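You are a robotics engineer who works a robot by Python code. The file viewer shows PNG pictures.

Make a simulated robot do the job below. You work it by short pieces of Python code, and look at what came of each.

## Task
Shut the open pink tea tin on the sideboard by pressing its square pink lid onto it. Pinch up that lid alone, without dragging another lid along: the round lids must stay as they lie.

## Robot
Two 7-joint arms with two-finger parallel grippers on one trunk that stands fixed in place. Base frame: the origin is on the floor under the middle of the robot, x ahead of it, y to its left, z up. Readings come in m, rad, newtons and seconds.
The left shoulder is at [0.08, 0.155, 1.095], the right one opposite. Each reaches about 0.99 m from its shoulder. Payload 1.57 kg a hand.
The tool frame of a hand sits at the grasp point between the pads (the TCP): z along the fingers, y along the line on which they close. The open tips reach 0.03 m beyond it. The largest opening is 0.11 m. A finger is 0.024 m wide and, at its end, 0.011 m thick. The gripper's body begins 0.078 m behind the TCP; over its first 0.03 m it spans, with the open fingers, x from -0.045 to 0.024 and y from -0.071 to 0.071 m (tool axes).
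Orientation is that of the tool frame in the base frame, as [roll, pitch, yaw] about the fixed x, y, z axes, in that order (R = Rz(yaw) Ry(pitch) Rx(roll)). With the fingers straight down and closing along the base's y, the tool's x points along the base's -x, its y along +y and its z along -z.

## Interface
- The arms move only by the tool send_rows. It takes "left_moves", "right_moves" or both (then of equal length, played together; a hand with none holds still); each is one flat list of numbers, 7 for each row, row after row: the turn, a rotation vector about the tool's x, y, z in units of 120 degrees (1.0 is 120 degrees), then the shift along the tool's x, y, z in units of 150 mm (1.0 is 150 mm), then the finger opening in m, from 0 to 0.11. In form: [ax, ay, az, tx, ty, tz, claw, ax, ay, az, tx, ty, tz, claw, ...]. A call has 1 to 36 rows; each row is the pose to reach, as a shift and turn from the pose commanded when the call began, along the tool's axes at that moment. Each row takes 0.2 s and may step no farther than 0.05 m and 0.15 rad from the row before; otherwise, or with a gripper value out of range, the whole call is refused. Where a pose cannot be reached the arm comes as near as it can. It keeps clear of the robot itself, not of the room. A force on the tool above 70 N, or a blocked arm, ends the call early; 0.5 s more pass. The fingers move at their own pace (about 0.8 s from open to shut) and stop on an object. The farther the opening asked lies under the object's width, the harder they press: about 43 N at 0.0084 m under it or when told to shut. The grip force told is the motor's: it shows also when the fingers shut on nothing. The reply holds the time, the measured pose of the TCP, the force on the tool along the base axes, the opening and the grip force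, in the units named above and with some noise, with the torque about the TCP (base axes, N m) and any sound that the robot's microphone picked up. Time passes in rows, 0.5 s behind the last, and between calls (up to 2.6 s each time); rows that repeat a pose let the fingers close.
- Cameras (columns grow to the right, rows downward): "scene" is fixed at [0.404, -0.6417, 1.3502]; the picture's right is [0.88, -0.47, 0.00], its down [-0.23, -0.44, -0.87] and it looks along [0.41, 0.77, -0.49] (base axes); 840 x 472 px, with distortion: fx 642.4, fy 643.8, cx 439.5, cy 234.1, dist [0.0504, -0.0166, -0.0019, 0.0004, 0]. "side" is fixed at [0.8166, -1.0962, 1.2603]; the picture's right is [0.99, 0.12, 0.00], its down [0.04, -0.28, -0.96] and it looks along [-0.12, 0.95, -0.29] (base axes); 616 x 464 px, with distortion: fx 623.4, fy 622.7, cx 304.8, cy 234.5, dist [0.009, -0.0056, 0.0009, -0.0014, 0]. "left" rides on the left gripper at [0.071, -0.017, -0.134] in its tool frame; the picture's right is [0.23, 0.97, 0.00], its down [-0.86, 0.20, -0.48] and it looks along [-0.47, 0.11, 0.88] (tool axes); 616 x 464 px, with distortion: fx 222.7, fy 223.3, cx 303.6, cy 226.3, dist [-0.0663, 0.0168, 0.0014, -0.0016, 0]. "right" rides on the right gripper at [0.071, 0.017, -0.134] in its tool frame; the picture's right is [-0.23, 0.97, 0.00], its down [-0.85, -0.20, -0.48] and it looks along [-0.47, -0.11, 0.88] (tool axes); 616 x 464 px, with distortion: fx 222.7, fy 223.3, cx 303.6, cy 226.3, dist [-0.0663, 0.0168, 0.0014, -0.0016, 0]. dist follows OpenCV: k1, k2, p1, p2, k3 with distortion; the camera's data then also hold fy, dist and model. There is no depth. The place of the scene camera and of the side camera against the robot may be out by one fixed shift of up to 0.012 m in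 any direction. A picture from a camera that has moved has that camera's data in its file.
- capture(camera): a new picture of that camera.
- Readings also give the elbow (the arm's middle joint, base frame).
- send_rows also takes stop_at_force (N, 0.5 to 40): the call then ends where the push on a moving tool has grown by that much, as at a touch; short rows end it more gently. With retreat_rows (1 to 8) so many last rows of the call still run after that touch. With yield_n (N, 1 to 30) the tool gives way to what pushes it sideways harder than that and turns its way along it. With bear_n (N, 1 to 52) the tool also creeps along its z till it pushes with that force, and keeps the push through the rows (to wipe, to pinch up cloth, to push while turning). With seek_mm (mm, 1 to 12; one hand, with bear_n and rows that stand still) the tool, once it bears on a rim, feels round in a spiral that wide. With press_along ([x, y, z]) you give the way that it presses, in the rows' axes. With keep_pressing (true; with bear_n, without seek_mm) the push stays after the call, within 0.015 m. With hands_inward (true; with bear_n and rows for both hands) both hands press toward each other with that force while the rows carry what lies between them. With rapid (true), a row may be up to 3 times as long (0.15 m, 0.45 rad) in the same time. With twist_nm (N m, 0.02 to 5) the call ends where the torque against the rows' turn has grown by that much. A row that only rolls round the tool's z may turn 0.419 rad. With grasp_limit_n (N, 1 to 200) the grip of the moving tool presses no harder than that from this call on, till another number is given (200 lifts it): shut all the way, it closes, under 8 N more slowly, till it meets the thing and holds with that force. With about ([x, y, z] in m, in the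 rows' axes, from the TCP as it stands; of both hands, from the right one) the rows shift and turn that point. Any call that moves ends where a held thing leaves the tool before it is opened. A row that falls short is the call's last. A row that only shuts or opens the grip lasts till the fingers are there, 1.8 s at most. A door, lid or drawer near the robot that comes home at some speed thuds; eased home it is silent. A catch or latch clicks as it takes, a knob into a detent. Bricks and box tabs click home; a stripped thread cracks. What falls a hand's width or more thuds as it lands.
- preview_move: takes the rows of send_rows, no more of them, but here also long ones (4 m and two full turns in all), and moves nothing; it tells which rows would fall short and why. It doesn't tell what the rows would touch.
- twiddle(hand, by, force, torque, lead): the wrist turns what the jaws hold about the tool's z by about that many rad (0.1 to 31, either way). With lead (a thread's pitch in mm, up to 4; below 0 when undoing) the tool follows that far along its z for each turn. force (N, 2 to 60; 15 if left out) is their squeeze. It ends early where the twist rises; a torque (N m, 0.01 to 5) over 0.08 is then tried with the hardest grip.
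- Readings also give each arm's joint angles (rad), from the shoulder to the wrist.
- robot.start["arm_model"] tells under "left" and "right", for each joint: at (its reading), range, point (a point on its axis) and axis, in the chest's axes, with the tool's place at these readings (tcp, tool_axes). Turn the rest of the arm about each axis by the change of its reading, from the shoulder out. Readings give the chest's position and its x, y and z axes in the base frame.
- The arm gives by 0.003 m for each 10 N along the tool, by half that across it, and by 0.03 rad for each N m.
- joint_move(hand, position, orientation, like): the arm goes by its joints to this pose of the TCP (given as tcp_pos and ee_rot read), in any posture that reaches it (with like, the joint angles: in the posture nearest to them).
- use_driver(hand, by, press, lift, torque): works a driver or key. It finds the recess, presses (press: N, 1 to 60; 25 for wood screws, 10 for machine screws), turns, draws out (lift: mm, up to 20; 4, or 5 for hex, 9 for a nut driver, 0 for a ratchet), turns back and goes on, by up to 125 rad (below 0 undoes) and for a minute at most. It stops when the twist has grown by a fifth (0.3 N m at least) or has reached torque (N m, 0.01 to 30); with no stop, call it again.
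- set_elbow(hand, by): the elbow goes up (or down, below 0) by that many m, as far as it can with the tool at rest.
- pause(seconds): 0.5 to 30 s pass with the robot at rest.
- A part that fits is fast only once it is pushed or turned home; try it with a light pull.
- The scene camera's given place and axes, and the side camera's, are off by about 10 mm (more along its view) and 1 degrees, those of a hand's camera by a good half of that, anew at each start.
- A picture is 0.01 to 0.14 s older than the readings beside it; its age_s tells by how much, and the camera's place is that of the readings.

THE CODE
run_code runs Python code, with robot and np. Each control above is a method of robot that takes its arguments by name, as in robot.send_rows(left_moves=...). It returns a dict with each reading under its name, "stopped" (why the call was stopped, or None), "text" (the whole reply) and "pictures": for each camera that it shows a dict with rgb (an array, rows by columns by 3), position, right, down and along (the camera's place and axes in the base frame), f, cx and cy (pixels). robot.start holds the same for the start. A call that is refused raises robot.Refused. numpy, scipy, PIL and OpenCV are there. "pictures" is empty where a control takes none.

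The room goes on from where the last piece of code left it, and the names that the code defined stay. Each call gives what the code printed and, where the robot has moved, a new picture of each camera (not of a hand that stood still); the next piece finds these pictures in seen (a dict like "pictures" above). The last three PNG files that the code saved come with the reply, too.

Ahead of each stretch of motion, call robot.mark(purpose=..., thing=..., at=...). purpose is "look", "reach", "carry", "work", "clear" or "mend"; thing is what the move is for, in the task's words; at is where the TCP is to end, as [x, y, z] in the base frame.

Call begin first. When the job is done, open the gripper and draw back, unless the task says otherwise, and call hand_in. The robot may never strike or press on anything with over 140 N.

Request:
begin()

```text
The code runs in /workdir/runs/start0.
clock: 0.0
left_tcp_pos: [0.6506, 0.3139, 1.0456]
left_ee_rot: [-3.141, 0.001, 3.14]
left_ft_force: [-0.1, -0.4, -0.4]
left_torque: [0.03, 0.0, 0.03]
left_width: 0.1102
left_gripper_force: 0.0
left_joint angles: [0.209, 0.565, -0.014, 1.386, -0.162, 1.157, -0.159]
left_elbow: [0.3174, 0.2541, 1.396]
right_tcp_pos: [0.5627, -0.2417, 1.0737]
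right_ee_rot: [3.139, -0.003, 3.141]
right_ft_force: [-0.2, 0.2, 0.1]
right_torque: [0.02, 0.01, -0.01]
right_width: 0.1099
right_gripper_force: 0.0
right_joint angles: [0.087, 0.307, -0.023, 1.747, -0.173, 1.073, -0.028]
right_elbow: [0.2322, -0.2282, 1.45]
chest position: [0.0843, -0.0005, 1.0944]
chest axes: [[1.0, 0.0, -0.0034], [0.0, 1.0, -0.0002], [0.0034, 0.0002, 1.0]]
at 0 s; pictures: scene, right, left, side
```

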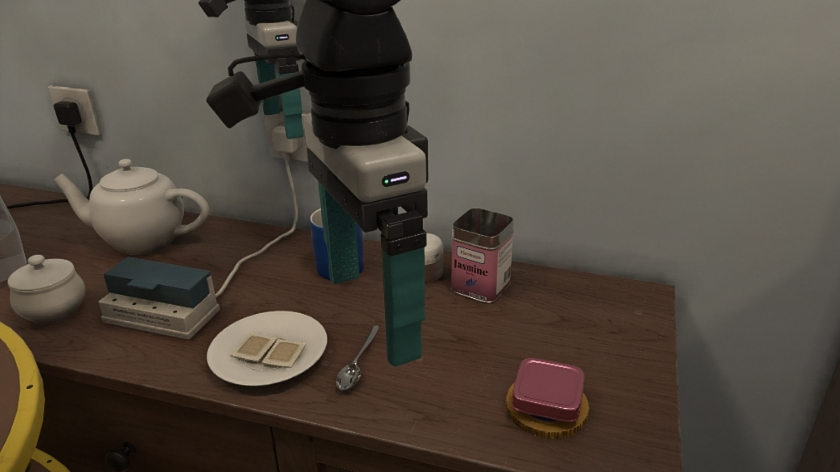

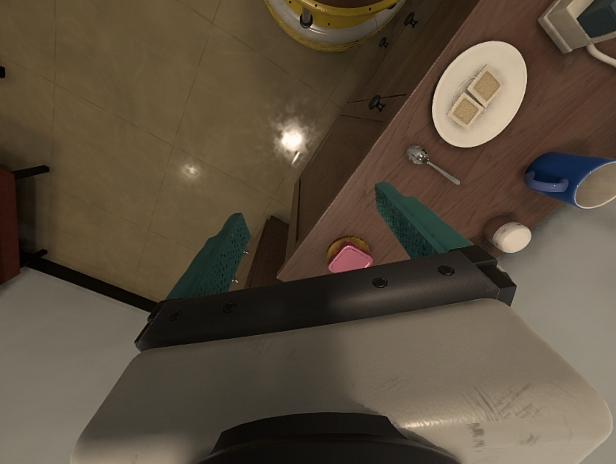

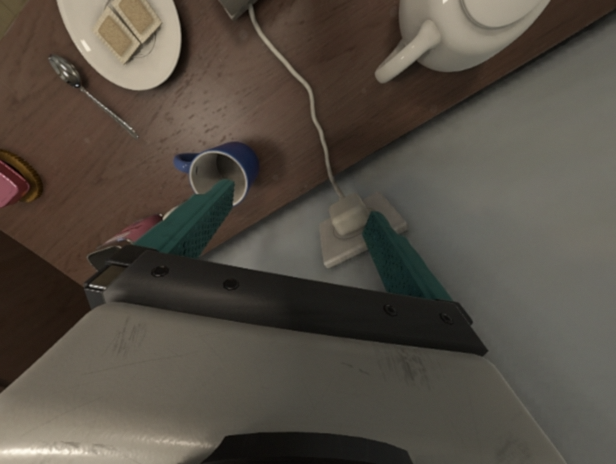

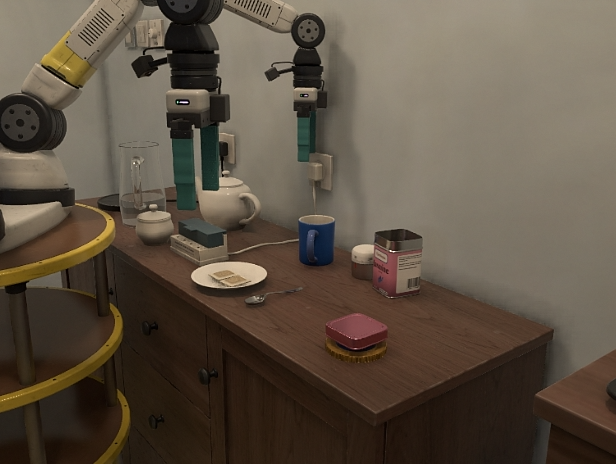

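```python
import cv2, json
from PIL import Image
S=robot.start
print(S.keys())
P0=S['pictures']
for k,v in P0.items():
    print(k,{a:(b if a!='rgb' else b.shape) for a,b in v.items()})
def zoom(pic,box,s,name):
    im=pic['rgb'] if isinstance(pic,dict) else pic
    x0,y0,x1,y1=box
    c=cv2.resize(np.ascontiguousarray(im[y0:y1,x0:x1]),None,fx=s,fy=s,interpolation=cv2.INTER_CUBIC)
    Image.fromarray(c).save(name)
zoom(P0['scene'],(490,340,610,450),8,'a.png')
zoom(P0['scene'],(420,195,540,315),8,'b.png')
zoom(P0['side'],(310,215,440,375),7,'c.png')
print(S['arm_model'])
```

```text
dict_keys(['stopped', 'text', 'clock', 'left_tcp_pos', 'left_ee_rot', 'left_ft_force', 'left_torque', 'left_width', 'left_gripper_force', 'left_joint angles', 'left_elbow', 'right_tcp_pos', 'right_ee_rot', 'right_ft_force', 'right_torque', 'right_width', 'right_gripper_force', 'right_joint angles', 'right_elbow', 'chest position', 'chest axes', 'pictures', 'arm_model'])
scene {'position': array([ 0.404 , -0.6417,  1.3502]), 'right': array([ 0.8841, -0.4673,  0.    ]), 'down': array([-0.2301, -0.4353, -0.8704]), 'along': array([ 0.4068,  0.7695, -0.4923]), 'f': 642.4, 'cx': 439.5, 'cy': 234.1, 'fy': 643.8, 'dist': array([ 0.0504, -0.0166, -0.0019,  0.0004,  0.    ]), 'model': 'radial', 'age_s': 0.082, 'rgb': (472, 840, 3)}
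right {'position': array([ 0.4915, -0.225 ,  1.2056]), 'right': array([ 2.263e-01,  9.740e-01, -8.000e-04]), 'down': array([ 0.856 , -0.1985,  0.4774]), 'along': array([ 0.4649, -0.1087, -0.8787]), 'f': 222.7, 'cx': 303.6, 'cy': 226.3, 'fy': 223.3, 'dist': array([-0.0663,  0.0168,  0.0014, -0.0016,  0.    ]), 'model': 'radial', 'age_s': 0.037, 'rgb': (464, 616, 3)}
left {'position': array([0.5803, 0.2974, 1.1772]), 'right': array([-2.276e-01,  9.737e-01,  1.000e-04]), 'down': array([0.856 , 0.1999, 0.4768]), 'along': array([ 0.4643,  0.1086, -0.8791]), 'f': 222.7, 'cx': 303.6, 'cy': 226.3, 'fy': 223.3, 'dist': array([-0.0663,  0.0168,  0.0014, -0.0016,  0.    ]), 'model': 'radial', 'age_s': 0.031, 'rgb': (464, 616, 3)}
side {'position': array([ 0.8166, -1.0962,  1.2603]), 'right': array([0.9924, 0.1231, 0.    ]), 'down': array([ 0.0353, -0.2842, -0.9581]), 'along': array([-0.118 ,  0.9508, -0.2863]), 'f': 623.4, 'cx': 304.8, 'cy': 234.5, 'fy': 622.7, 'dist': array([ 0.009 , -0.0056,  0.0009, -0.0014,  0.    ]), 'model': 'radial', 'age_s': 0.109, 'rgb': (464, 616, 3)}
{'left': {'at': [0.20996, 0.56566, -0.01396, 1.38579, -0.16162, 1.1568, -0.15917], 'range': [[-2.25147, 2.25147], [-1.46608, 2.05949], [-2.56563, 2.56563], [0.03491, 2.56563], [-2.86234, 2.86234], [-2.00713, 2.00713], [-3.00197, 3.00197]], 'point': [[-0.0032, 0.131, -0.1477], [-0.0037, 0.1548, 0.0004], [0.0576, 0.1836, 0.0966], [0.2326, 0.2547, 0.2996], [0.3473, 0.2794, 0.2903], [0.5617, 0.3137, 0.1965], [0.5621, 0.3138, 0.1265]], 'axis': [[-0.0034, 0.1592, 0.9872], [-0.2079, 0.9656, -0.1564], [-0.5215, -0.2447, -0.8174], [-0.2195, 0.9642, -0.1486], [-0.9064, -0.1452, 0.3967], [-0.1585, 0.9874, -0.0009], [-0.0062, -0.0001, 1.0]], 'slides': [False, False, False, False, False, False, False], 'tcp': [0.5632, 0.3138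, -0.0465], 'tool_axes': [[-1.0, 0.0, -0.0062], [0.0, 1.0, 0.0001], [0.0062, 0.0001, -1.0]]}, 'right': {'at': [0.08779, 0.30753, -0.02217, 1.74707, -0.17331, 1.0732, -0.02723], 'range': [[-2.25147, 2.25147], [-1.46608, 2.05949], [-2.56563, 2.56563], [0.03491, 2.56563], [-2.86234, 2.86234], [-2.00713, 2.00713], [-3.00197, 3.00197]], 'point': [[-0.0032, -0.1312, -0.1477], [-0.0037, -0.1552, 0.0004], [0.0314, -0.1761, 0.1107], [0.1498, -0.2272, 0.3561], [0.2657, -0.237, 0.337], [0.4741, -0.2427, 0.2253], [0.4745, -0.2426, 0.1553]], 'axis': [[0.0034, 0.1595, -0.9872], [0.0872, 0.9834, 0.1591], [0.2984, -0.1782, 0.9376], [0.1082, 0.9824, 0.1523], [0.8812, -0.0239, -0.4721], [0.0272, 0.9996, 0.0003], [0.0059, 0.0001, -1.0]], 'slides': [False, False, False, False, False, False, False], 'tcp': [0.4755, -0.2426, -0.0176], 'tool_axes': [[-1.0, 0.0001, -0.0059], [0.0001, 1.0, 0.0001], [0.0059, 0.0001, -1.0]]}}
at 0 s; pictures: a.png, b.png, c.png
```

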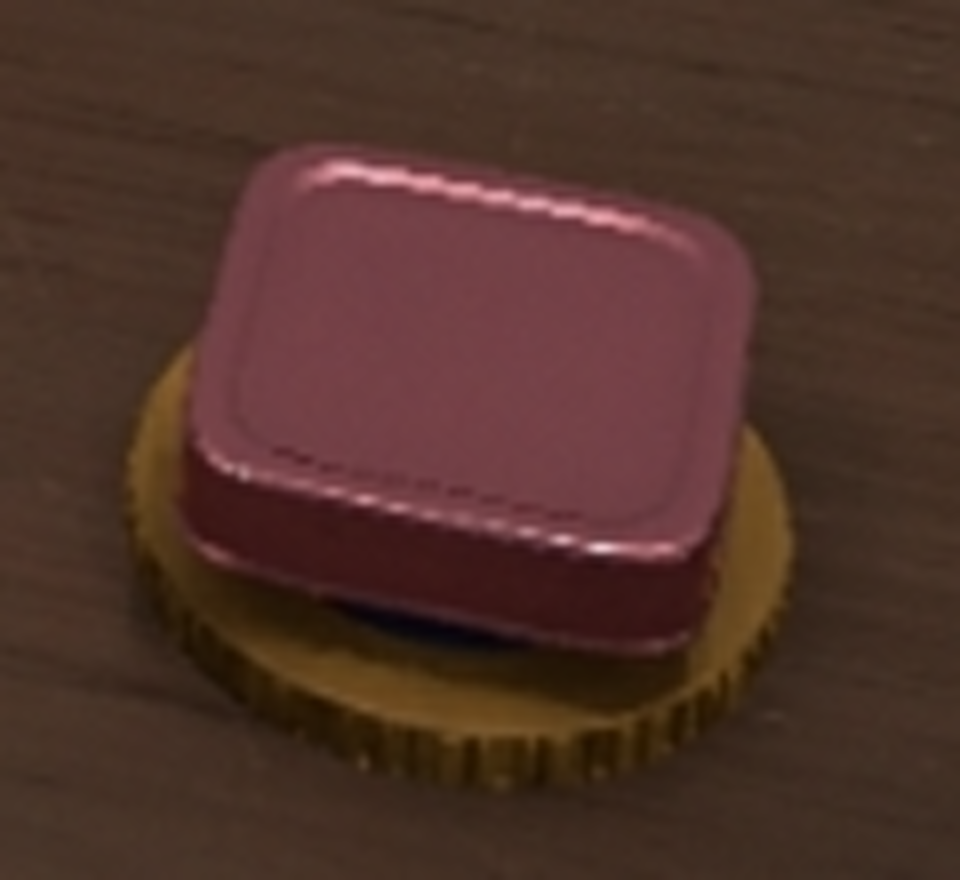

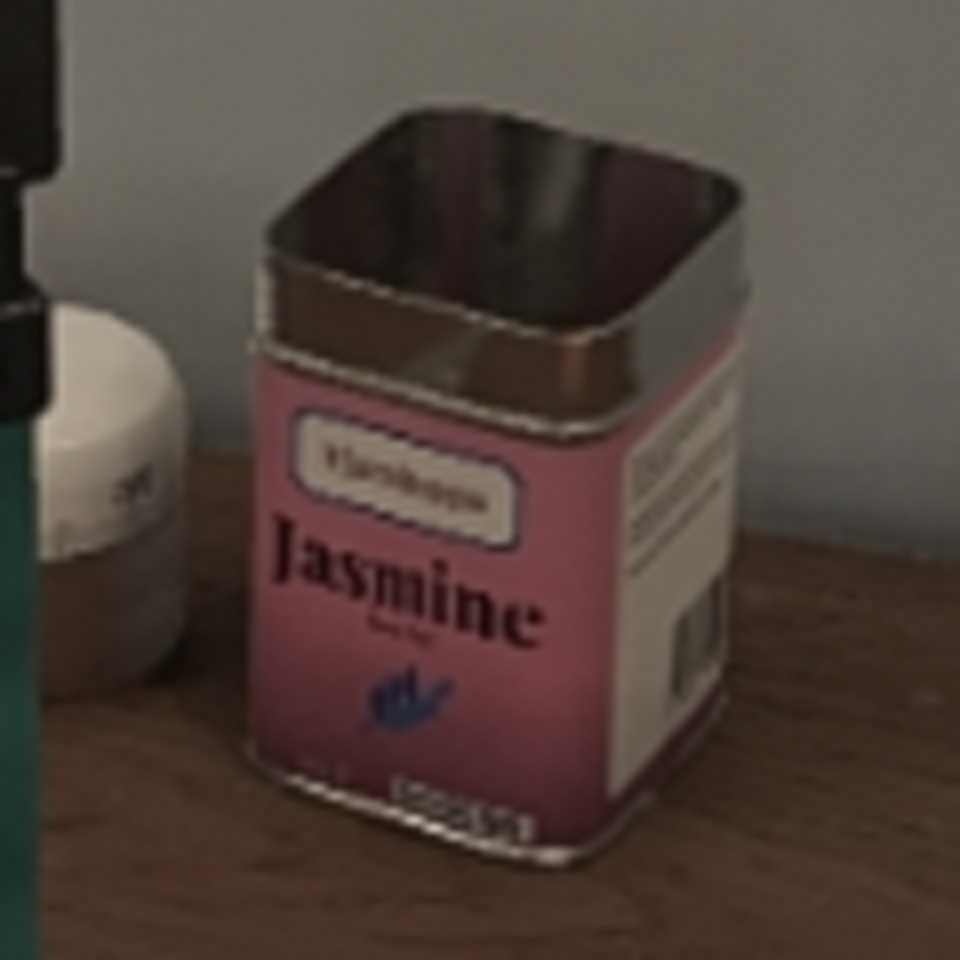

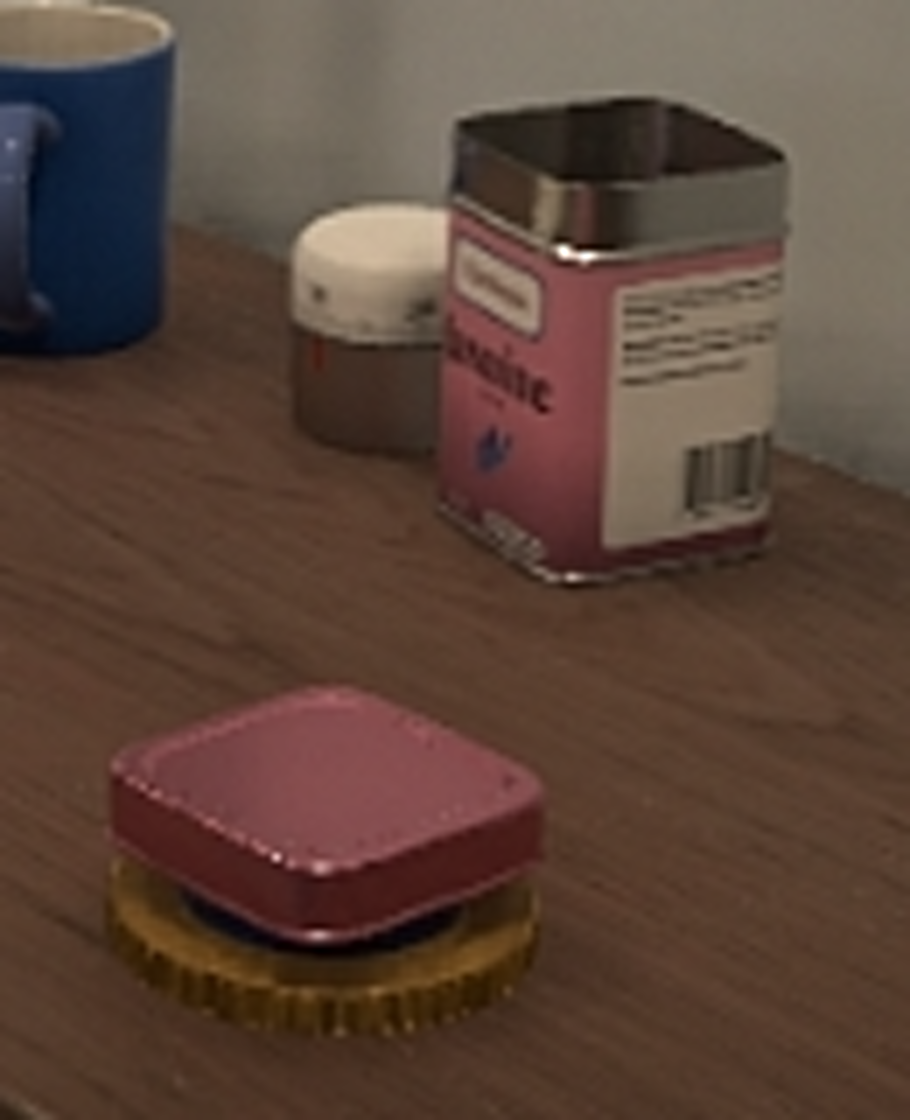

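```python
from scipy.spatial.transform import Rotation as Rot
from scipy.optimize import least_squares
def camR(p): 
    R=np.array([p['right'],p['down'],p['along']]).T
    u,s,vt=np.linalg.svd(R); return u@vt
def K(p): return np.array([[p['f'],0,p['cx']],[0,p['fy'],p['cy']],[0,0,1.]])
def proj(p,X):
    X=np.atleast_2d(X).astype(float)
    Xc=(X-p['position'])@camR(p)
    x=Xc[:,0]/Xc[:,2]; y=Xc[:,1]/Xc[:,2]
    k1,k2,p1,p2,k3=p['dist']; r2=x*x+y*y
    d=1+k1*r2+k2*r2*r2+k3*r2**3
    xd=x*d+2*p1*x*y+p2*(r2+2*x*x); yd=y*d+p1*(r2+2*y*y)+2*p2*x*y
    return np.c_[p['f']*xd+p['cx'],p['fy']*yd+p['cy']]
def ray(p,uv):
    n=cv2.undistortPointsIter(np.array([[uv]],float),K(p),np.array(p['dist'],float),None,None,(3,100,1e-9))[0,0]
    d=camR(p)@np.array([n[0],n[1],1]); return d/np.linalg.norm(d)
def tri(obs):
    A=np.zeros((3,3));b=np.zeros(3)
    for p,uv in obs:
        d=ray(p,uv);M=np.eye(3)-np.outer(d,d);A+=M;b+=M@p['position']
    X=np.linalg.solve(A,b)
    return X,[np.round(proj(p,X)[0]-uv,1) for p,uv in obs]
def onz(p,uv,z):
    d=ray(p,uv);return p['position']+d*(z-p['position'][2])/d[2]
sc,sd,cr,cl=P0['scene'],P0['side'],P0['right'],P0['left']
def zz(box,s,u,v): return (box[0]+(u+.5)/s-.5,box[1]+(v+.5)/s-.5)
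print('lid',tri([(sc,zz((490,340),8,475,352)),(sd,zz((310,215),7,328,778))]))
print('lid3',tri([(sc,zz((490,340),8,475,352)),(sd,zz((310,215),7,328,778)),(cr,(351,261))]))
print('tin',tri([(sc,zz((420,195),8,505,220)),(sd,zz((310,215),7,620,140))]))
print('spoon tip',tri([(sc,(376,326)),(sd,(301,289)),(cr,(459,183)),(cl,(137,135))]))
print('plate',tri([(sc,(268,349)),(sd,(229,277)),(cr,(475,98))]))
zoom(cr,(308,0,616,300),4,'a.png')
zoom(cl,(0,0,308,300),4,'b.png')
zoom(sd,(150,190,616,464),3,'c.png')
```

```text
lid (array([ 0.782753  , -0.2006233 ,  0.83869156]), [array([ 1.9, -5.6]), array([-2.7,  3.4])])
lid3 (array([ 0.78482625, -0.19580944,  0.83680961]), [array([ 0.7, -7.5]), array([-1.2,  3.3]), array([-1.3, -1. ])])
tin (array([0.84919873, 0.05996159, 0.91093082]), [array([ 1.9, -5.5]), array([-2.3,  3.8])])
spoon tip (array([0.67150785, 0.0393582 , 0.80096454]), [array([ 5.3, -6.3]), array([1.7, 2.4]), array([ 0.6, -4.6]), array([-2. , -3.3])])
plate (array([0.5232047 , 0.03792756, 0.82023279]), [array([ 7.1, -7.9]), array([-0.5,  2.3]), array([-1.2, -7. ])])
at 0 s; pictures: a.png, b.png, c.png
```

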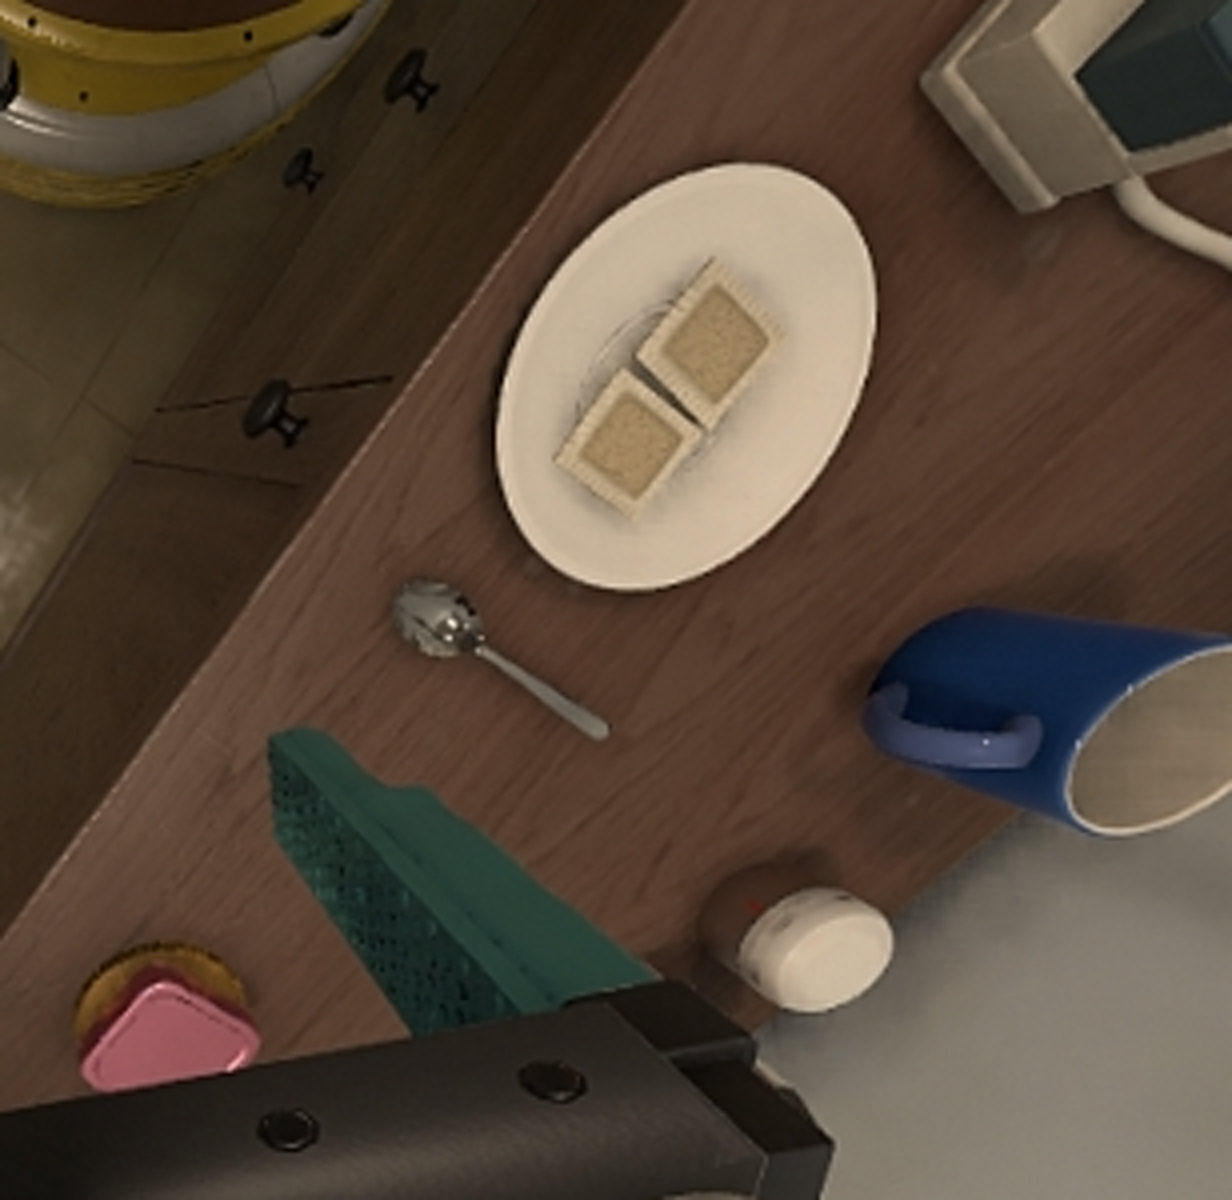

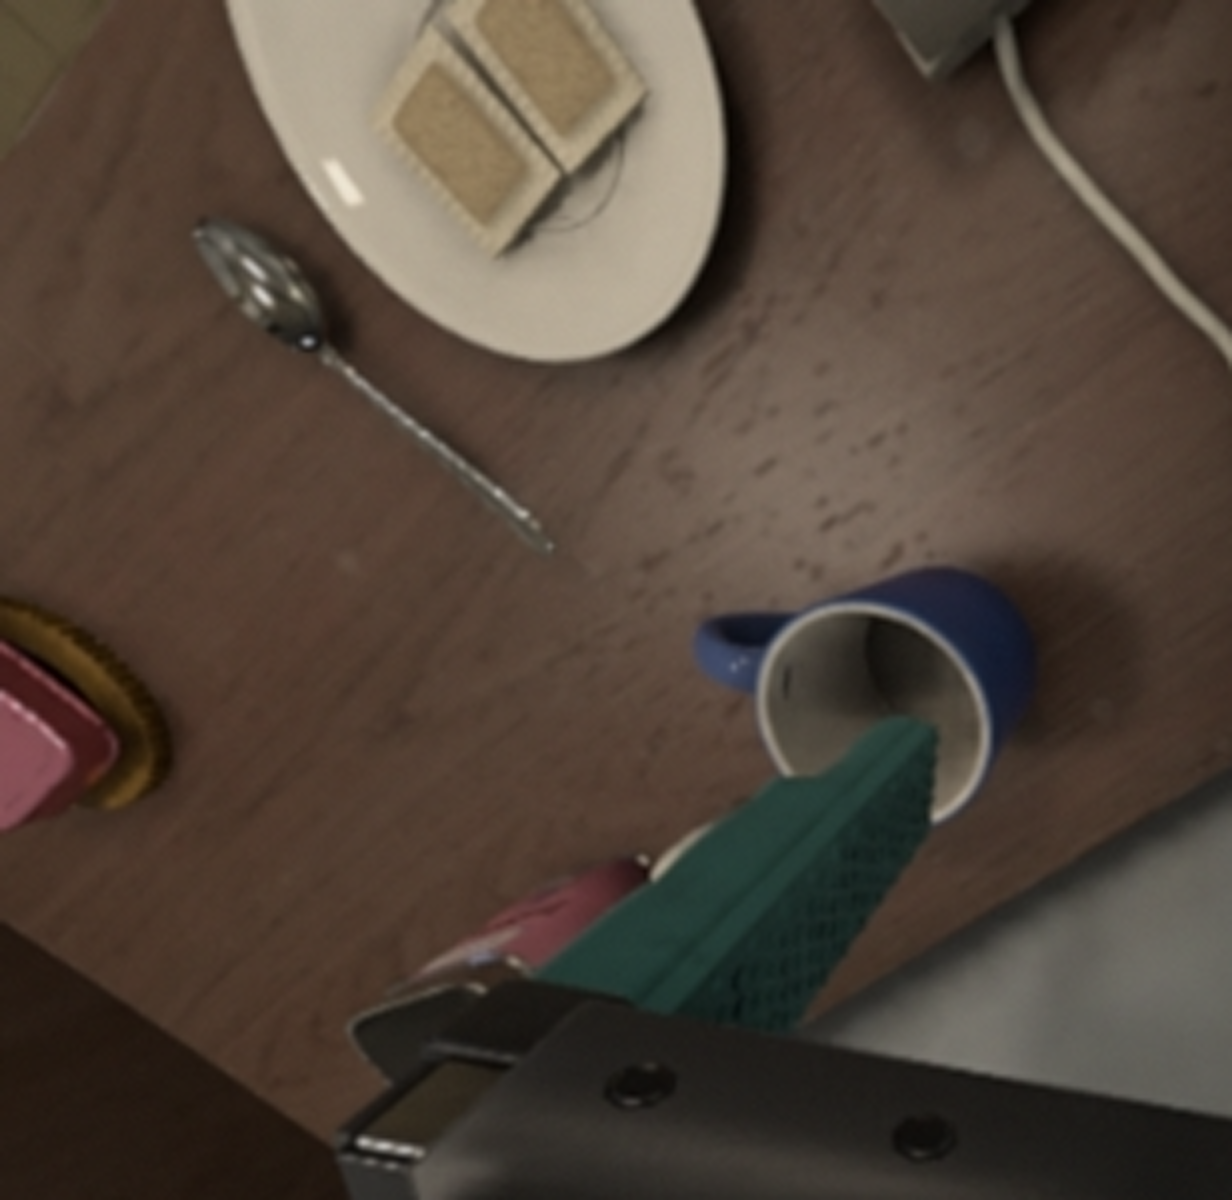

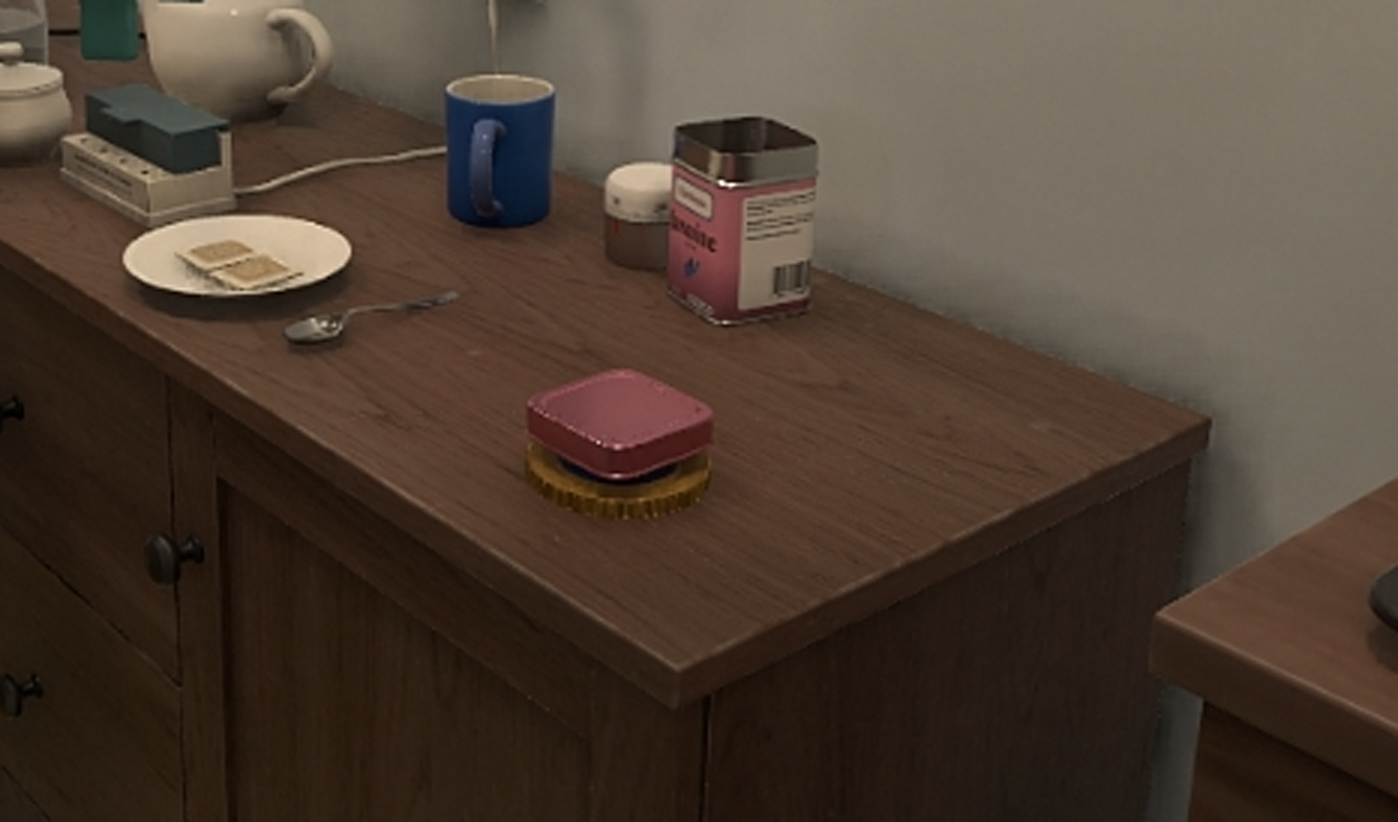

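```python
def cap(c,n=4):
    ims=[]
    for i in range(n):
        r=robot.capture(camera=c); p=r['pictures'][c]; ims.append(p['rgb'].astype(np.float32))
    q=dict(p); q['f32']=np.mean(ims,0); q['rgb']=np.clip(q['f32']+.5,0,255).astype(np.uint8); q['r']={k:v for k,v in r.items() if k!='pictures'}
    return q
A0={c:cap(c,4) for c in ['scene','side','right','left']}
print(A0['right']['r'])
def zg(pic,box,s,name,gam=0.7,step=10,pts=None):
    im=pic['rgb'] if isinstance(pic,dict) else pic
    x0,y0,x1,y1=box
    c=(255*(im[y0:y1,x0:x1]/255.)**gam).astype(np.uint8)
    c=cv2.resize(c,None,fx=s,fy=s,interpolation=cv2.INTER_CUBIC)
    for x in range((x0//step+1)*step,x1,step):
        u=int((x-x0+.5)*s); cv2.line(c,(u,0),(u,8),(255,255,0),1); cv2.putText(c,str(x),(u-12,20),0,.4,(255,255,0),1)
    for y in range((y0//step+1)*step,y1,step):
        v=int((y-y0+.5)*s); cv2.line(c,(0,v),(8,v),(255,255,0),1); cv2.putText(c,str(y),(10,v+4),0,.4,(255,255,0),1)
    if pts is not None:
        for (u,v) in pts:
            cv2.circle(c,(int(round((u-x0+.5)*s-.5)),int(round((v-y0+.5)*s-.5))),1,(0,255,0),-1)
    Image.fromarray(c).save(name)
zg(A0['scene'],(200,255,440,400),6,'a.png')
zg(A0['side'],(160,140,340,315),7,'b.png')
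zg(A0['scene'],(80,90,320,345),5,'c.png')
```

```text
{'stopped': None, 'text': 'taken', 'taken': ''}
at 0 s; pictures: a.png, b.png, c.png
```

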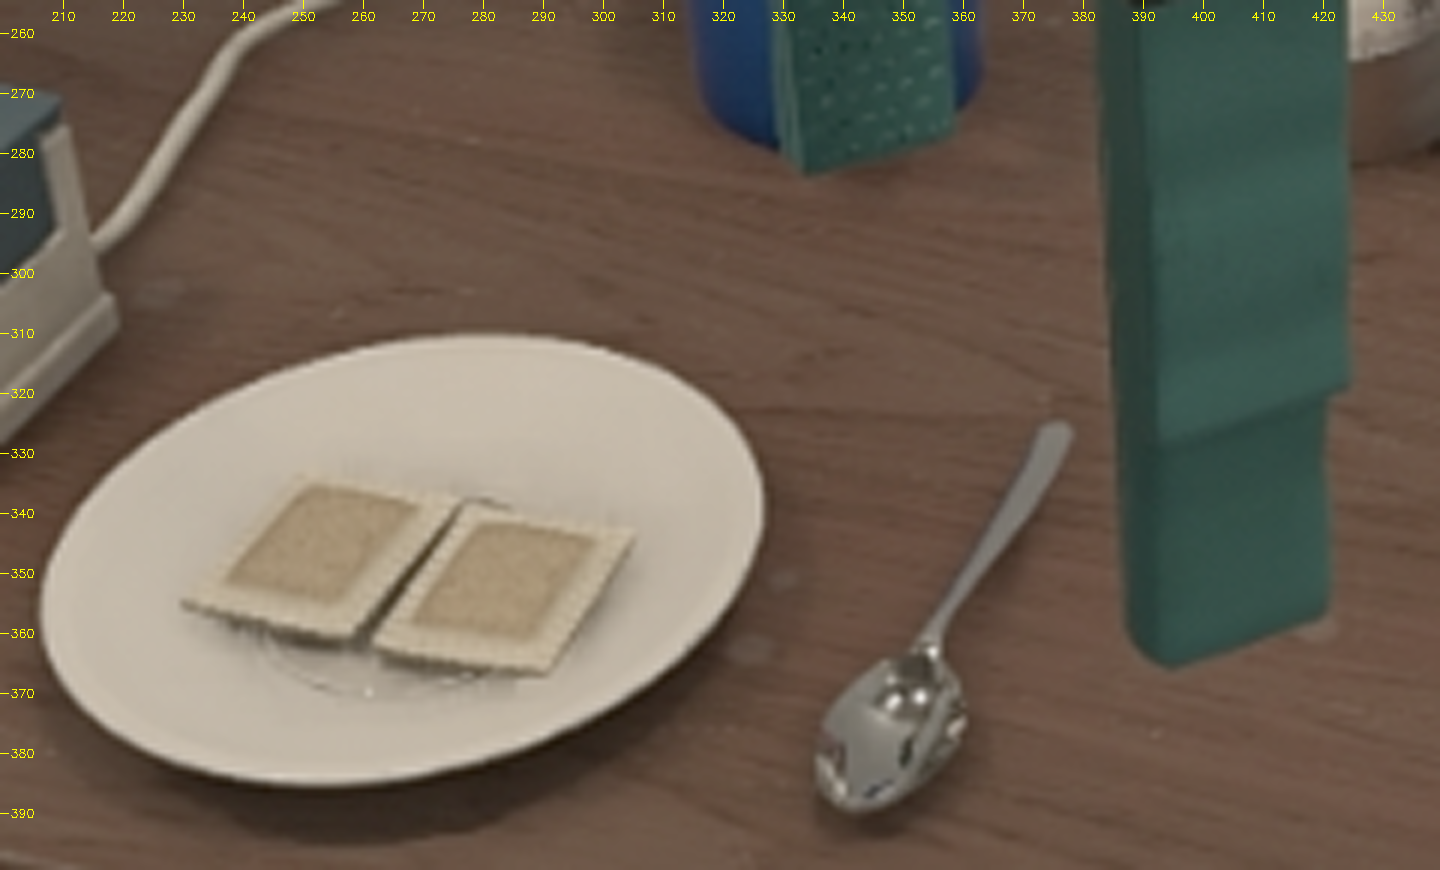

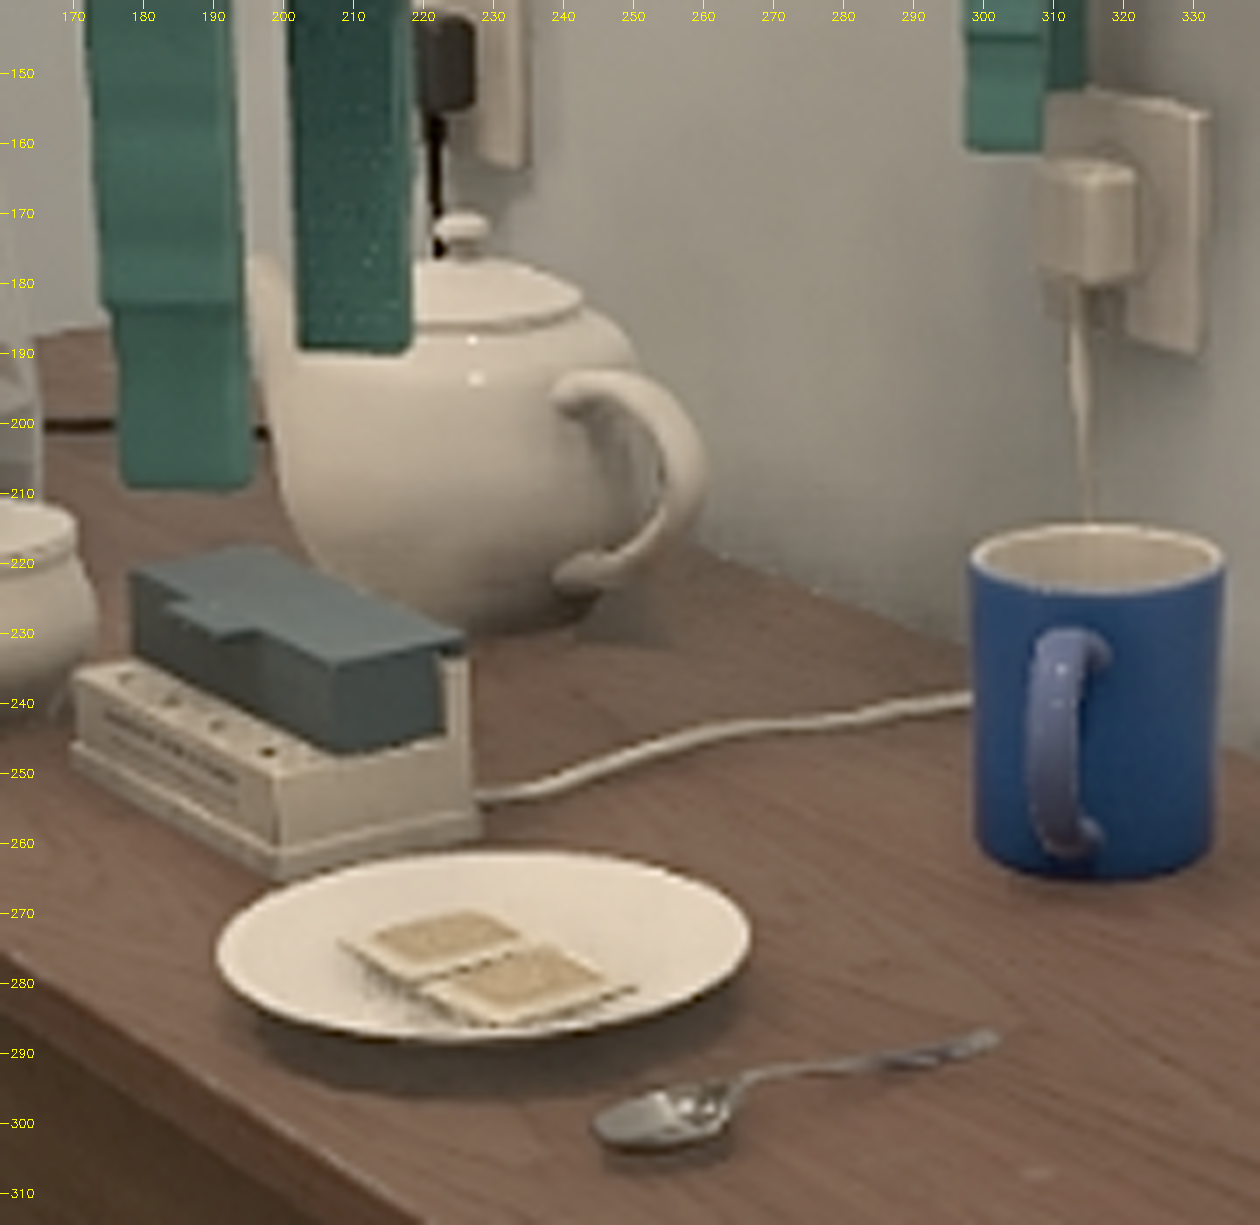

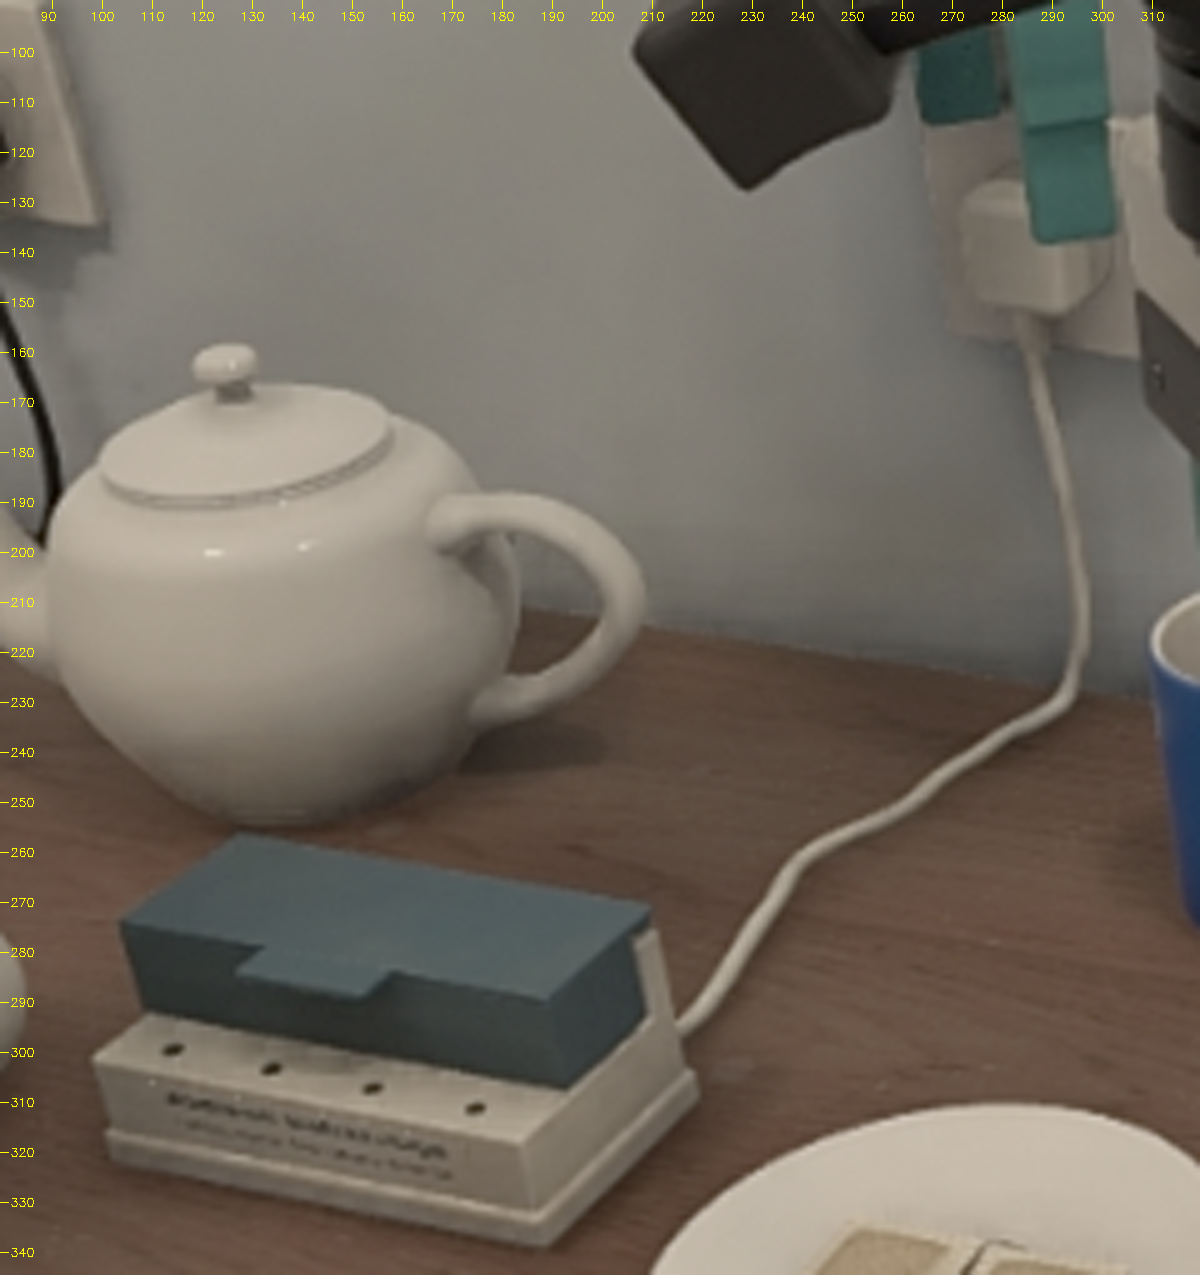

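```python
def Rrpy(r): return Rot.from_euler('xyz',r).as_matrix()
def pose(r,h): return np.array(r[h+'_tcp_pos']),Rrpy(r[h+'_ee_rot'])
pr0,Rr0=pose(S,'right'); pl0,Rl0=pose(S,'left')
def tips(p,R,w=0.11):
    return np.array([p+R@np.array([sx*0.012,sy*(w/2+t),0.03]) for sy in(-1,1) for sx in (-1,1) for t in (0,0.011)])
zg(A0['right'],(130,170,520,350),3,'a.png',pts=proj(cr,tips(pr0,Rr0)),step=20)
zg(A0['left'],(80,160,500,360),3,'b.png',pts=proj(cl,tips(pl0,Rl0)),step=20)
zg(A0['scene'],(440,200,700,472),4,'c.png',step=20)
for c in (sc,sd):
    print(np.round(proj(c,tips(pr0,Rr0)),1).tolist()); print(np.round(proj(c,tips(pl0,Rl0)),1).tolist())
print(np.round(proj(cr,tips(pr0,Rr0)),1).tolist());print(np.round(proj(cl,tips(pl0,Rl0)),1).tolist())
print(Rr0.T@(cr['position']-pr0), Rr0.T@camR(cr))
print(Rl0.T@(cl['position']-pl0), Rl0.T@camR(cl))
print(A0['right']['position'],cr['position'])
```

```text
[[425.7, 336.8], [432.3, 345.1], [396.7, 346.3], [403.0, 355.0], [369.9, 267.2], [365.2, 261.4], [344.3, 274.1], [339.9, 268.0]]
[[310.7, 126.4], [313.1, 128.7], [295.0, 129.0], [297.2, 131.4], [289.4, 105.4], [287.5, 103.5], [274.7, 107.6], [272.9, 105.6]]
[[200.9, 214.0], [198.6, 216.1], [183.8, 213.4], [181.3, 215.4], [221.1, 195.7], [222.9, 194.0], [205.9, 195.2], [207.8, 193.6]]
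[[311.1, 163.9], [310.5, 164.8], [300.3, 163.7], [299.7, 164.6], [316.4, 155.8], [316.9, 155.0], [306.4, 155.6], [307.0, 154.8]]
[[243.8, 235.7], [231.8, 238.2], [233.4, 210.6], [220.8, 213.5], [374.0, 209.2], [387.7, 206.4], [371.4, 180.7], [385.9, 177.6]]
[[232.8, 208.3], [219.0, 205.4], [235.6, 179.5], [220.9, 176.3], [363.4, 235.5], [375.4, 238.0], [373.9, 210.4], [386.4, 213.3]]
[ 0.07160526  0.01699916 -0.13164215] [[-0.22573175 -0.85465207 -0.46756285]
 [ 0.97418595 -0.19673661 -0.11070885]
 [ 0.00263081 -0.48048365  0.87699974]]
[ 0.070142   -0.01668997 -0.13166034] [[ 2.29100207e-01 -8.56127902e-01 -4.63204177e-01]
 [ 9.73402399e-01  2.01043628e-01  1.09860044e-01]
 [-9.30001044e-04 -4.76053016e-01  8.79416091e-01]]
[ 0.4915 -0.225   1.2056] [ 0.4915 -0.225   1.2056]
at 0 s; pictures: a.png, b.png, c.png
```

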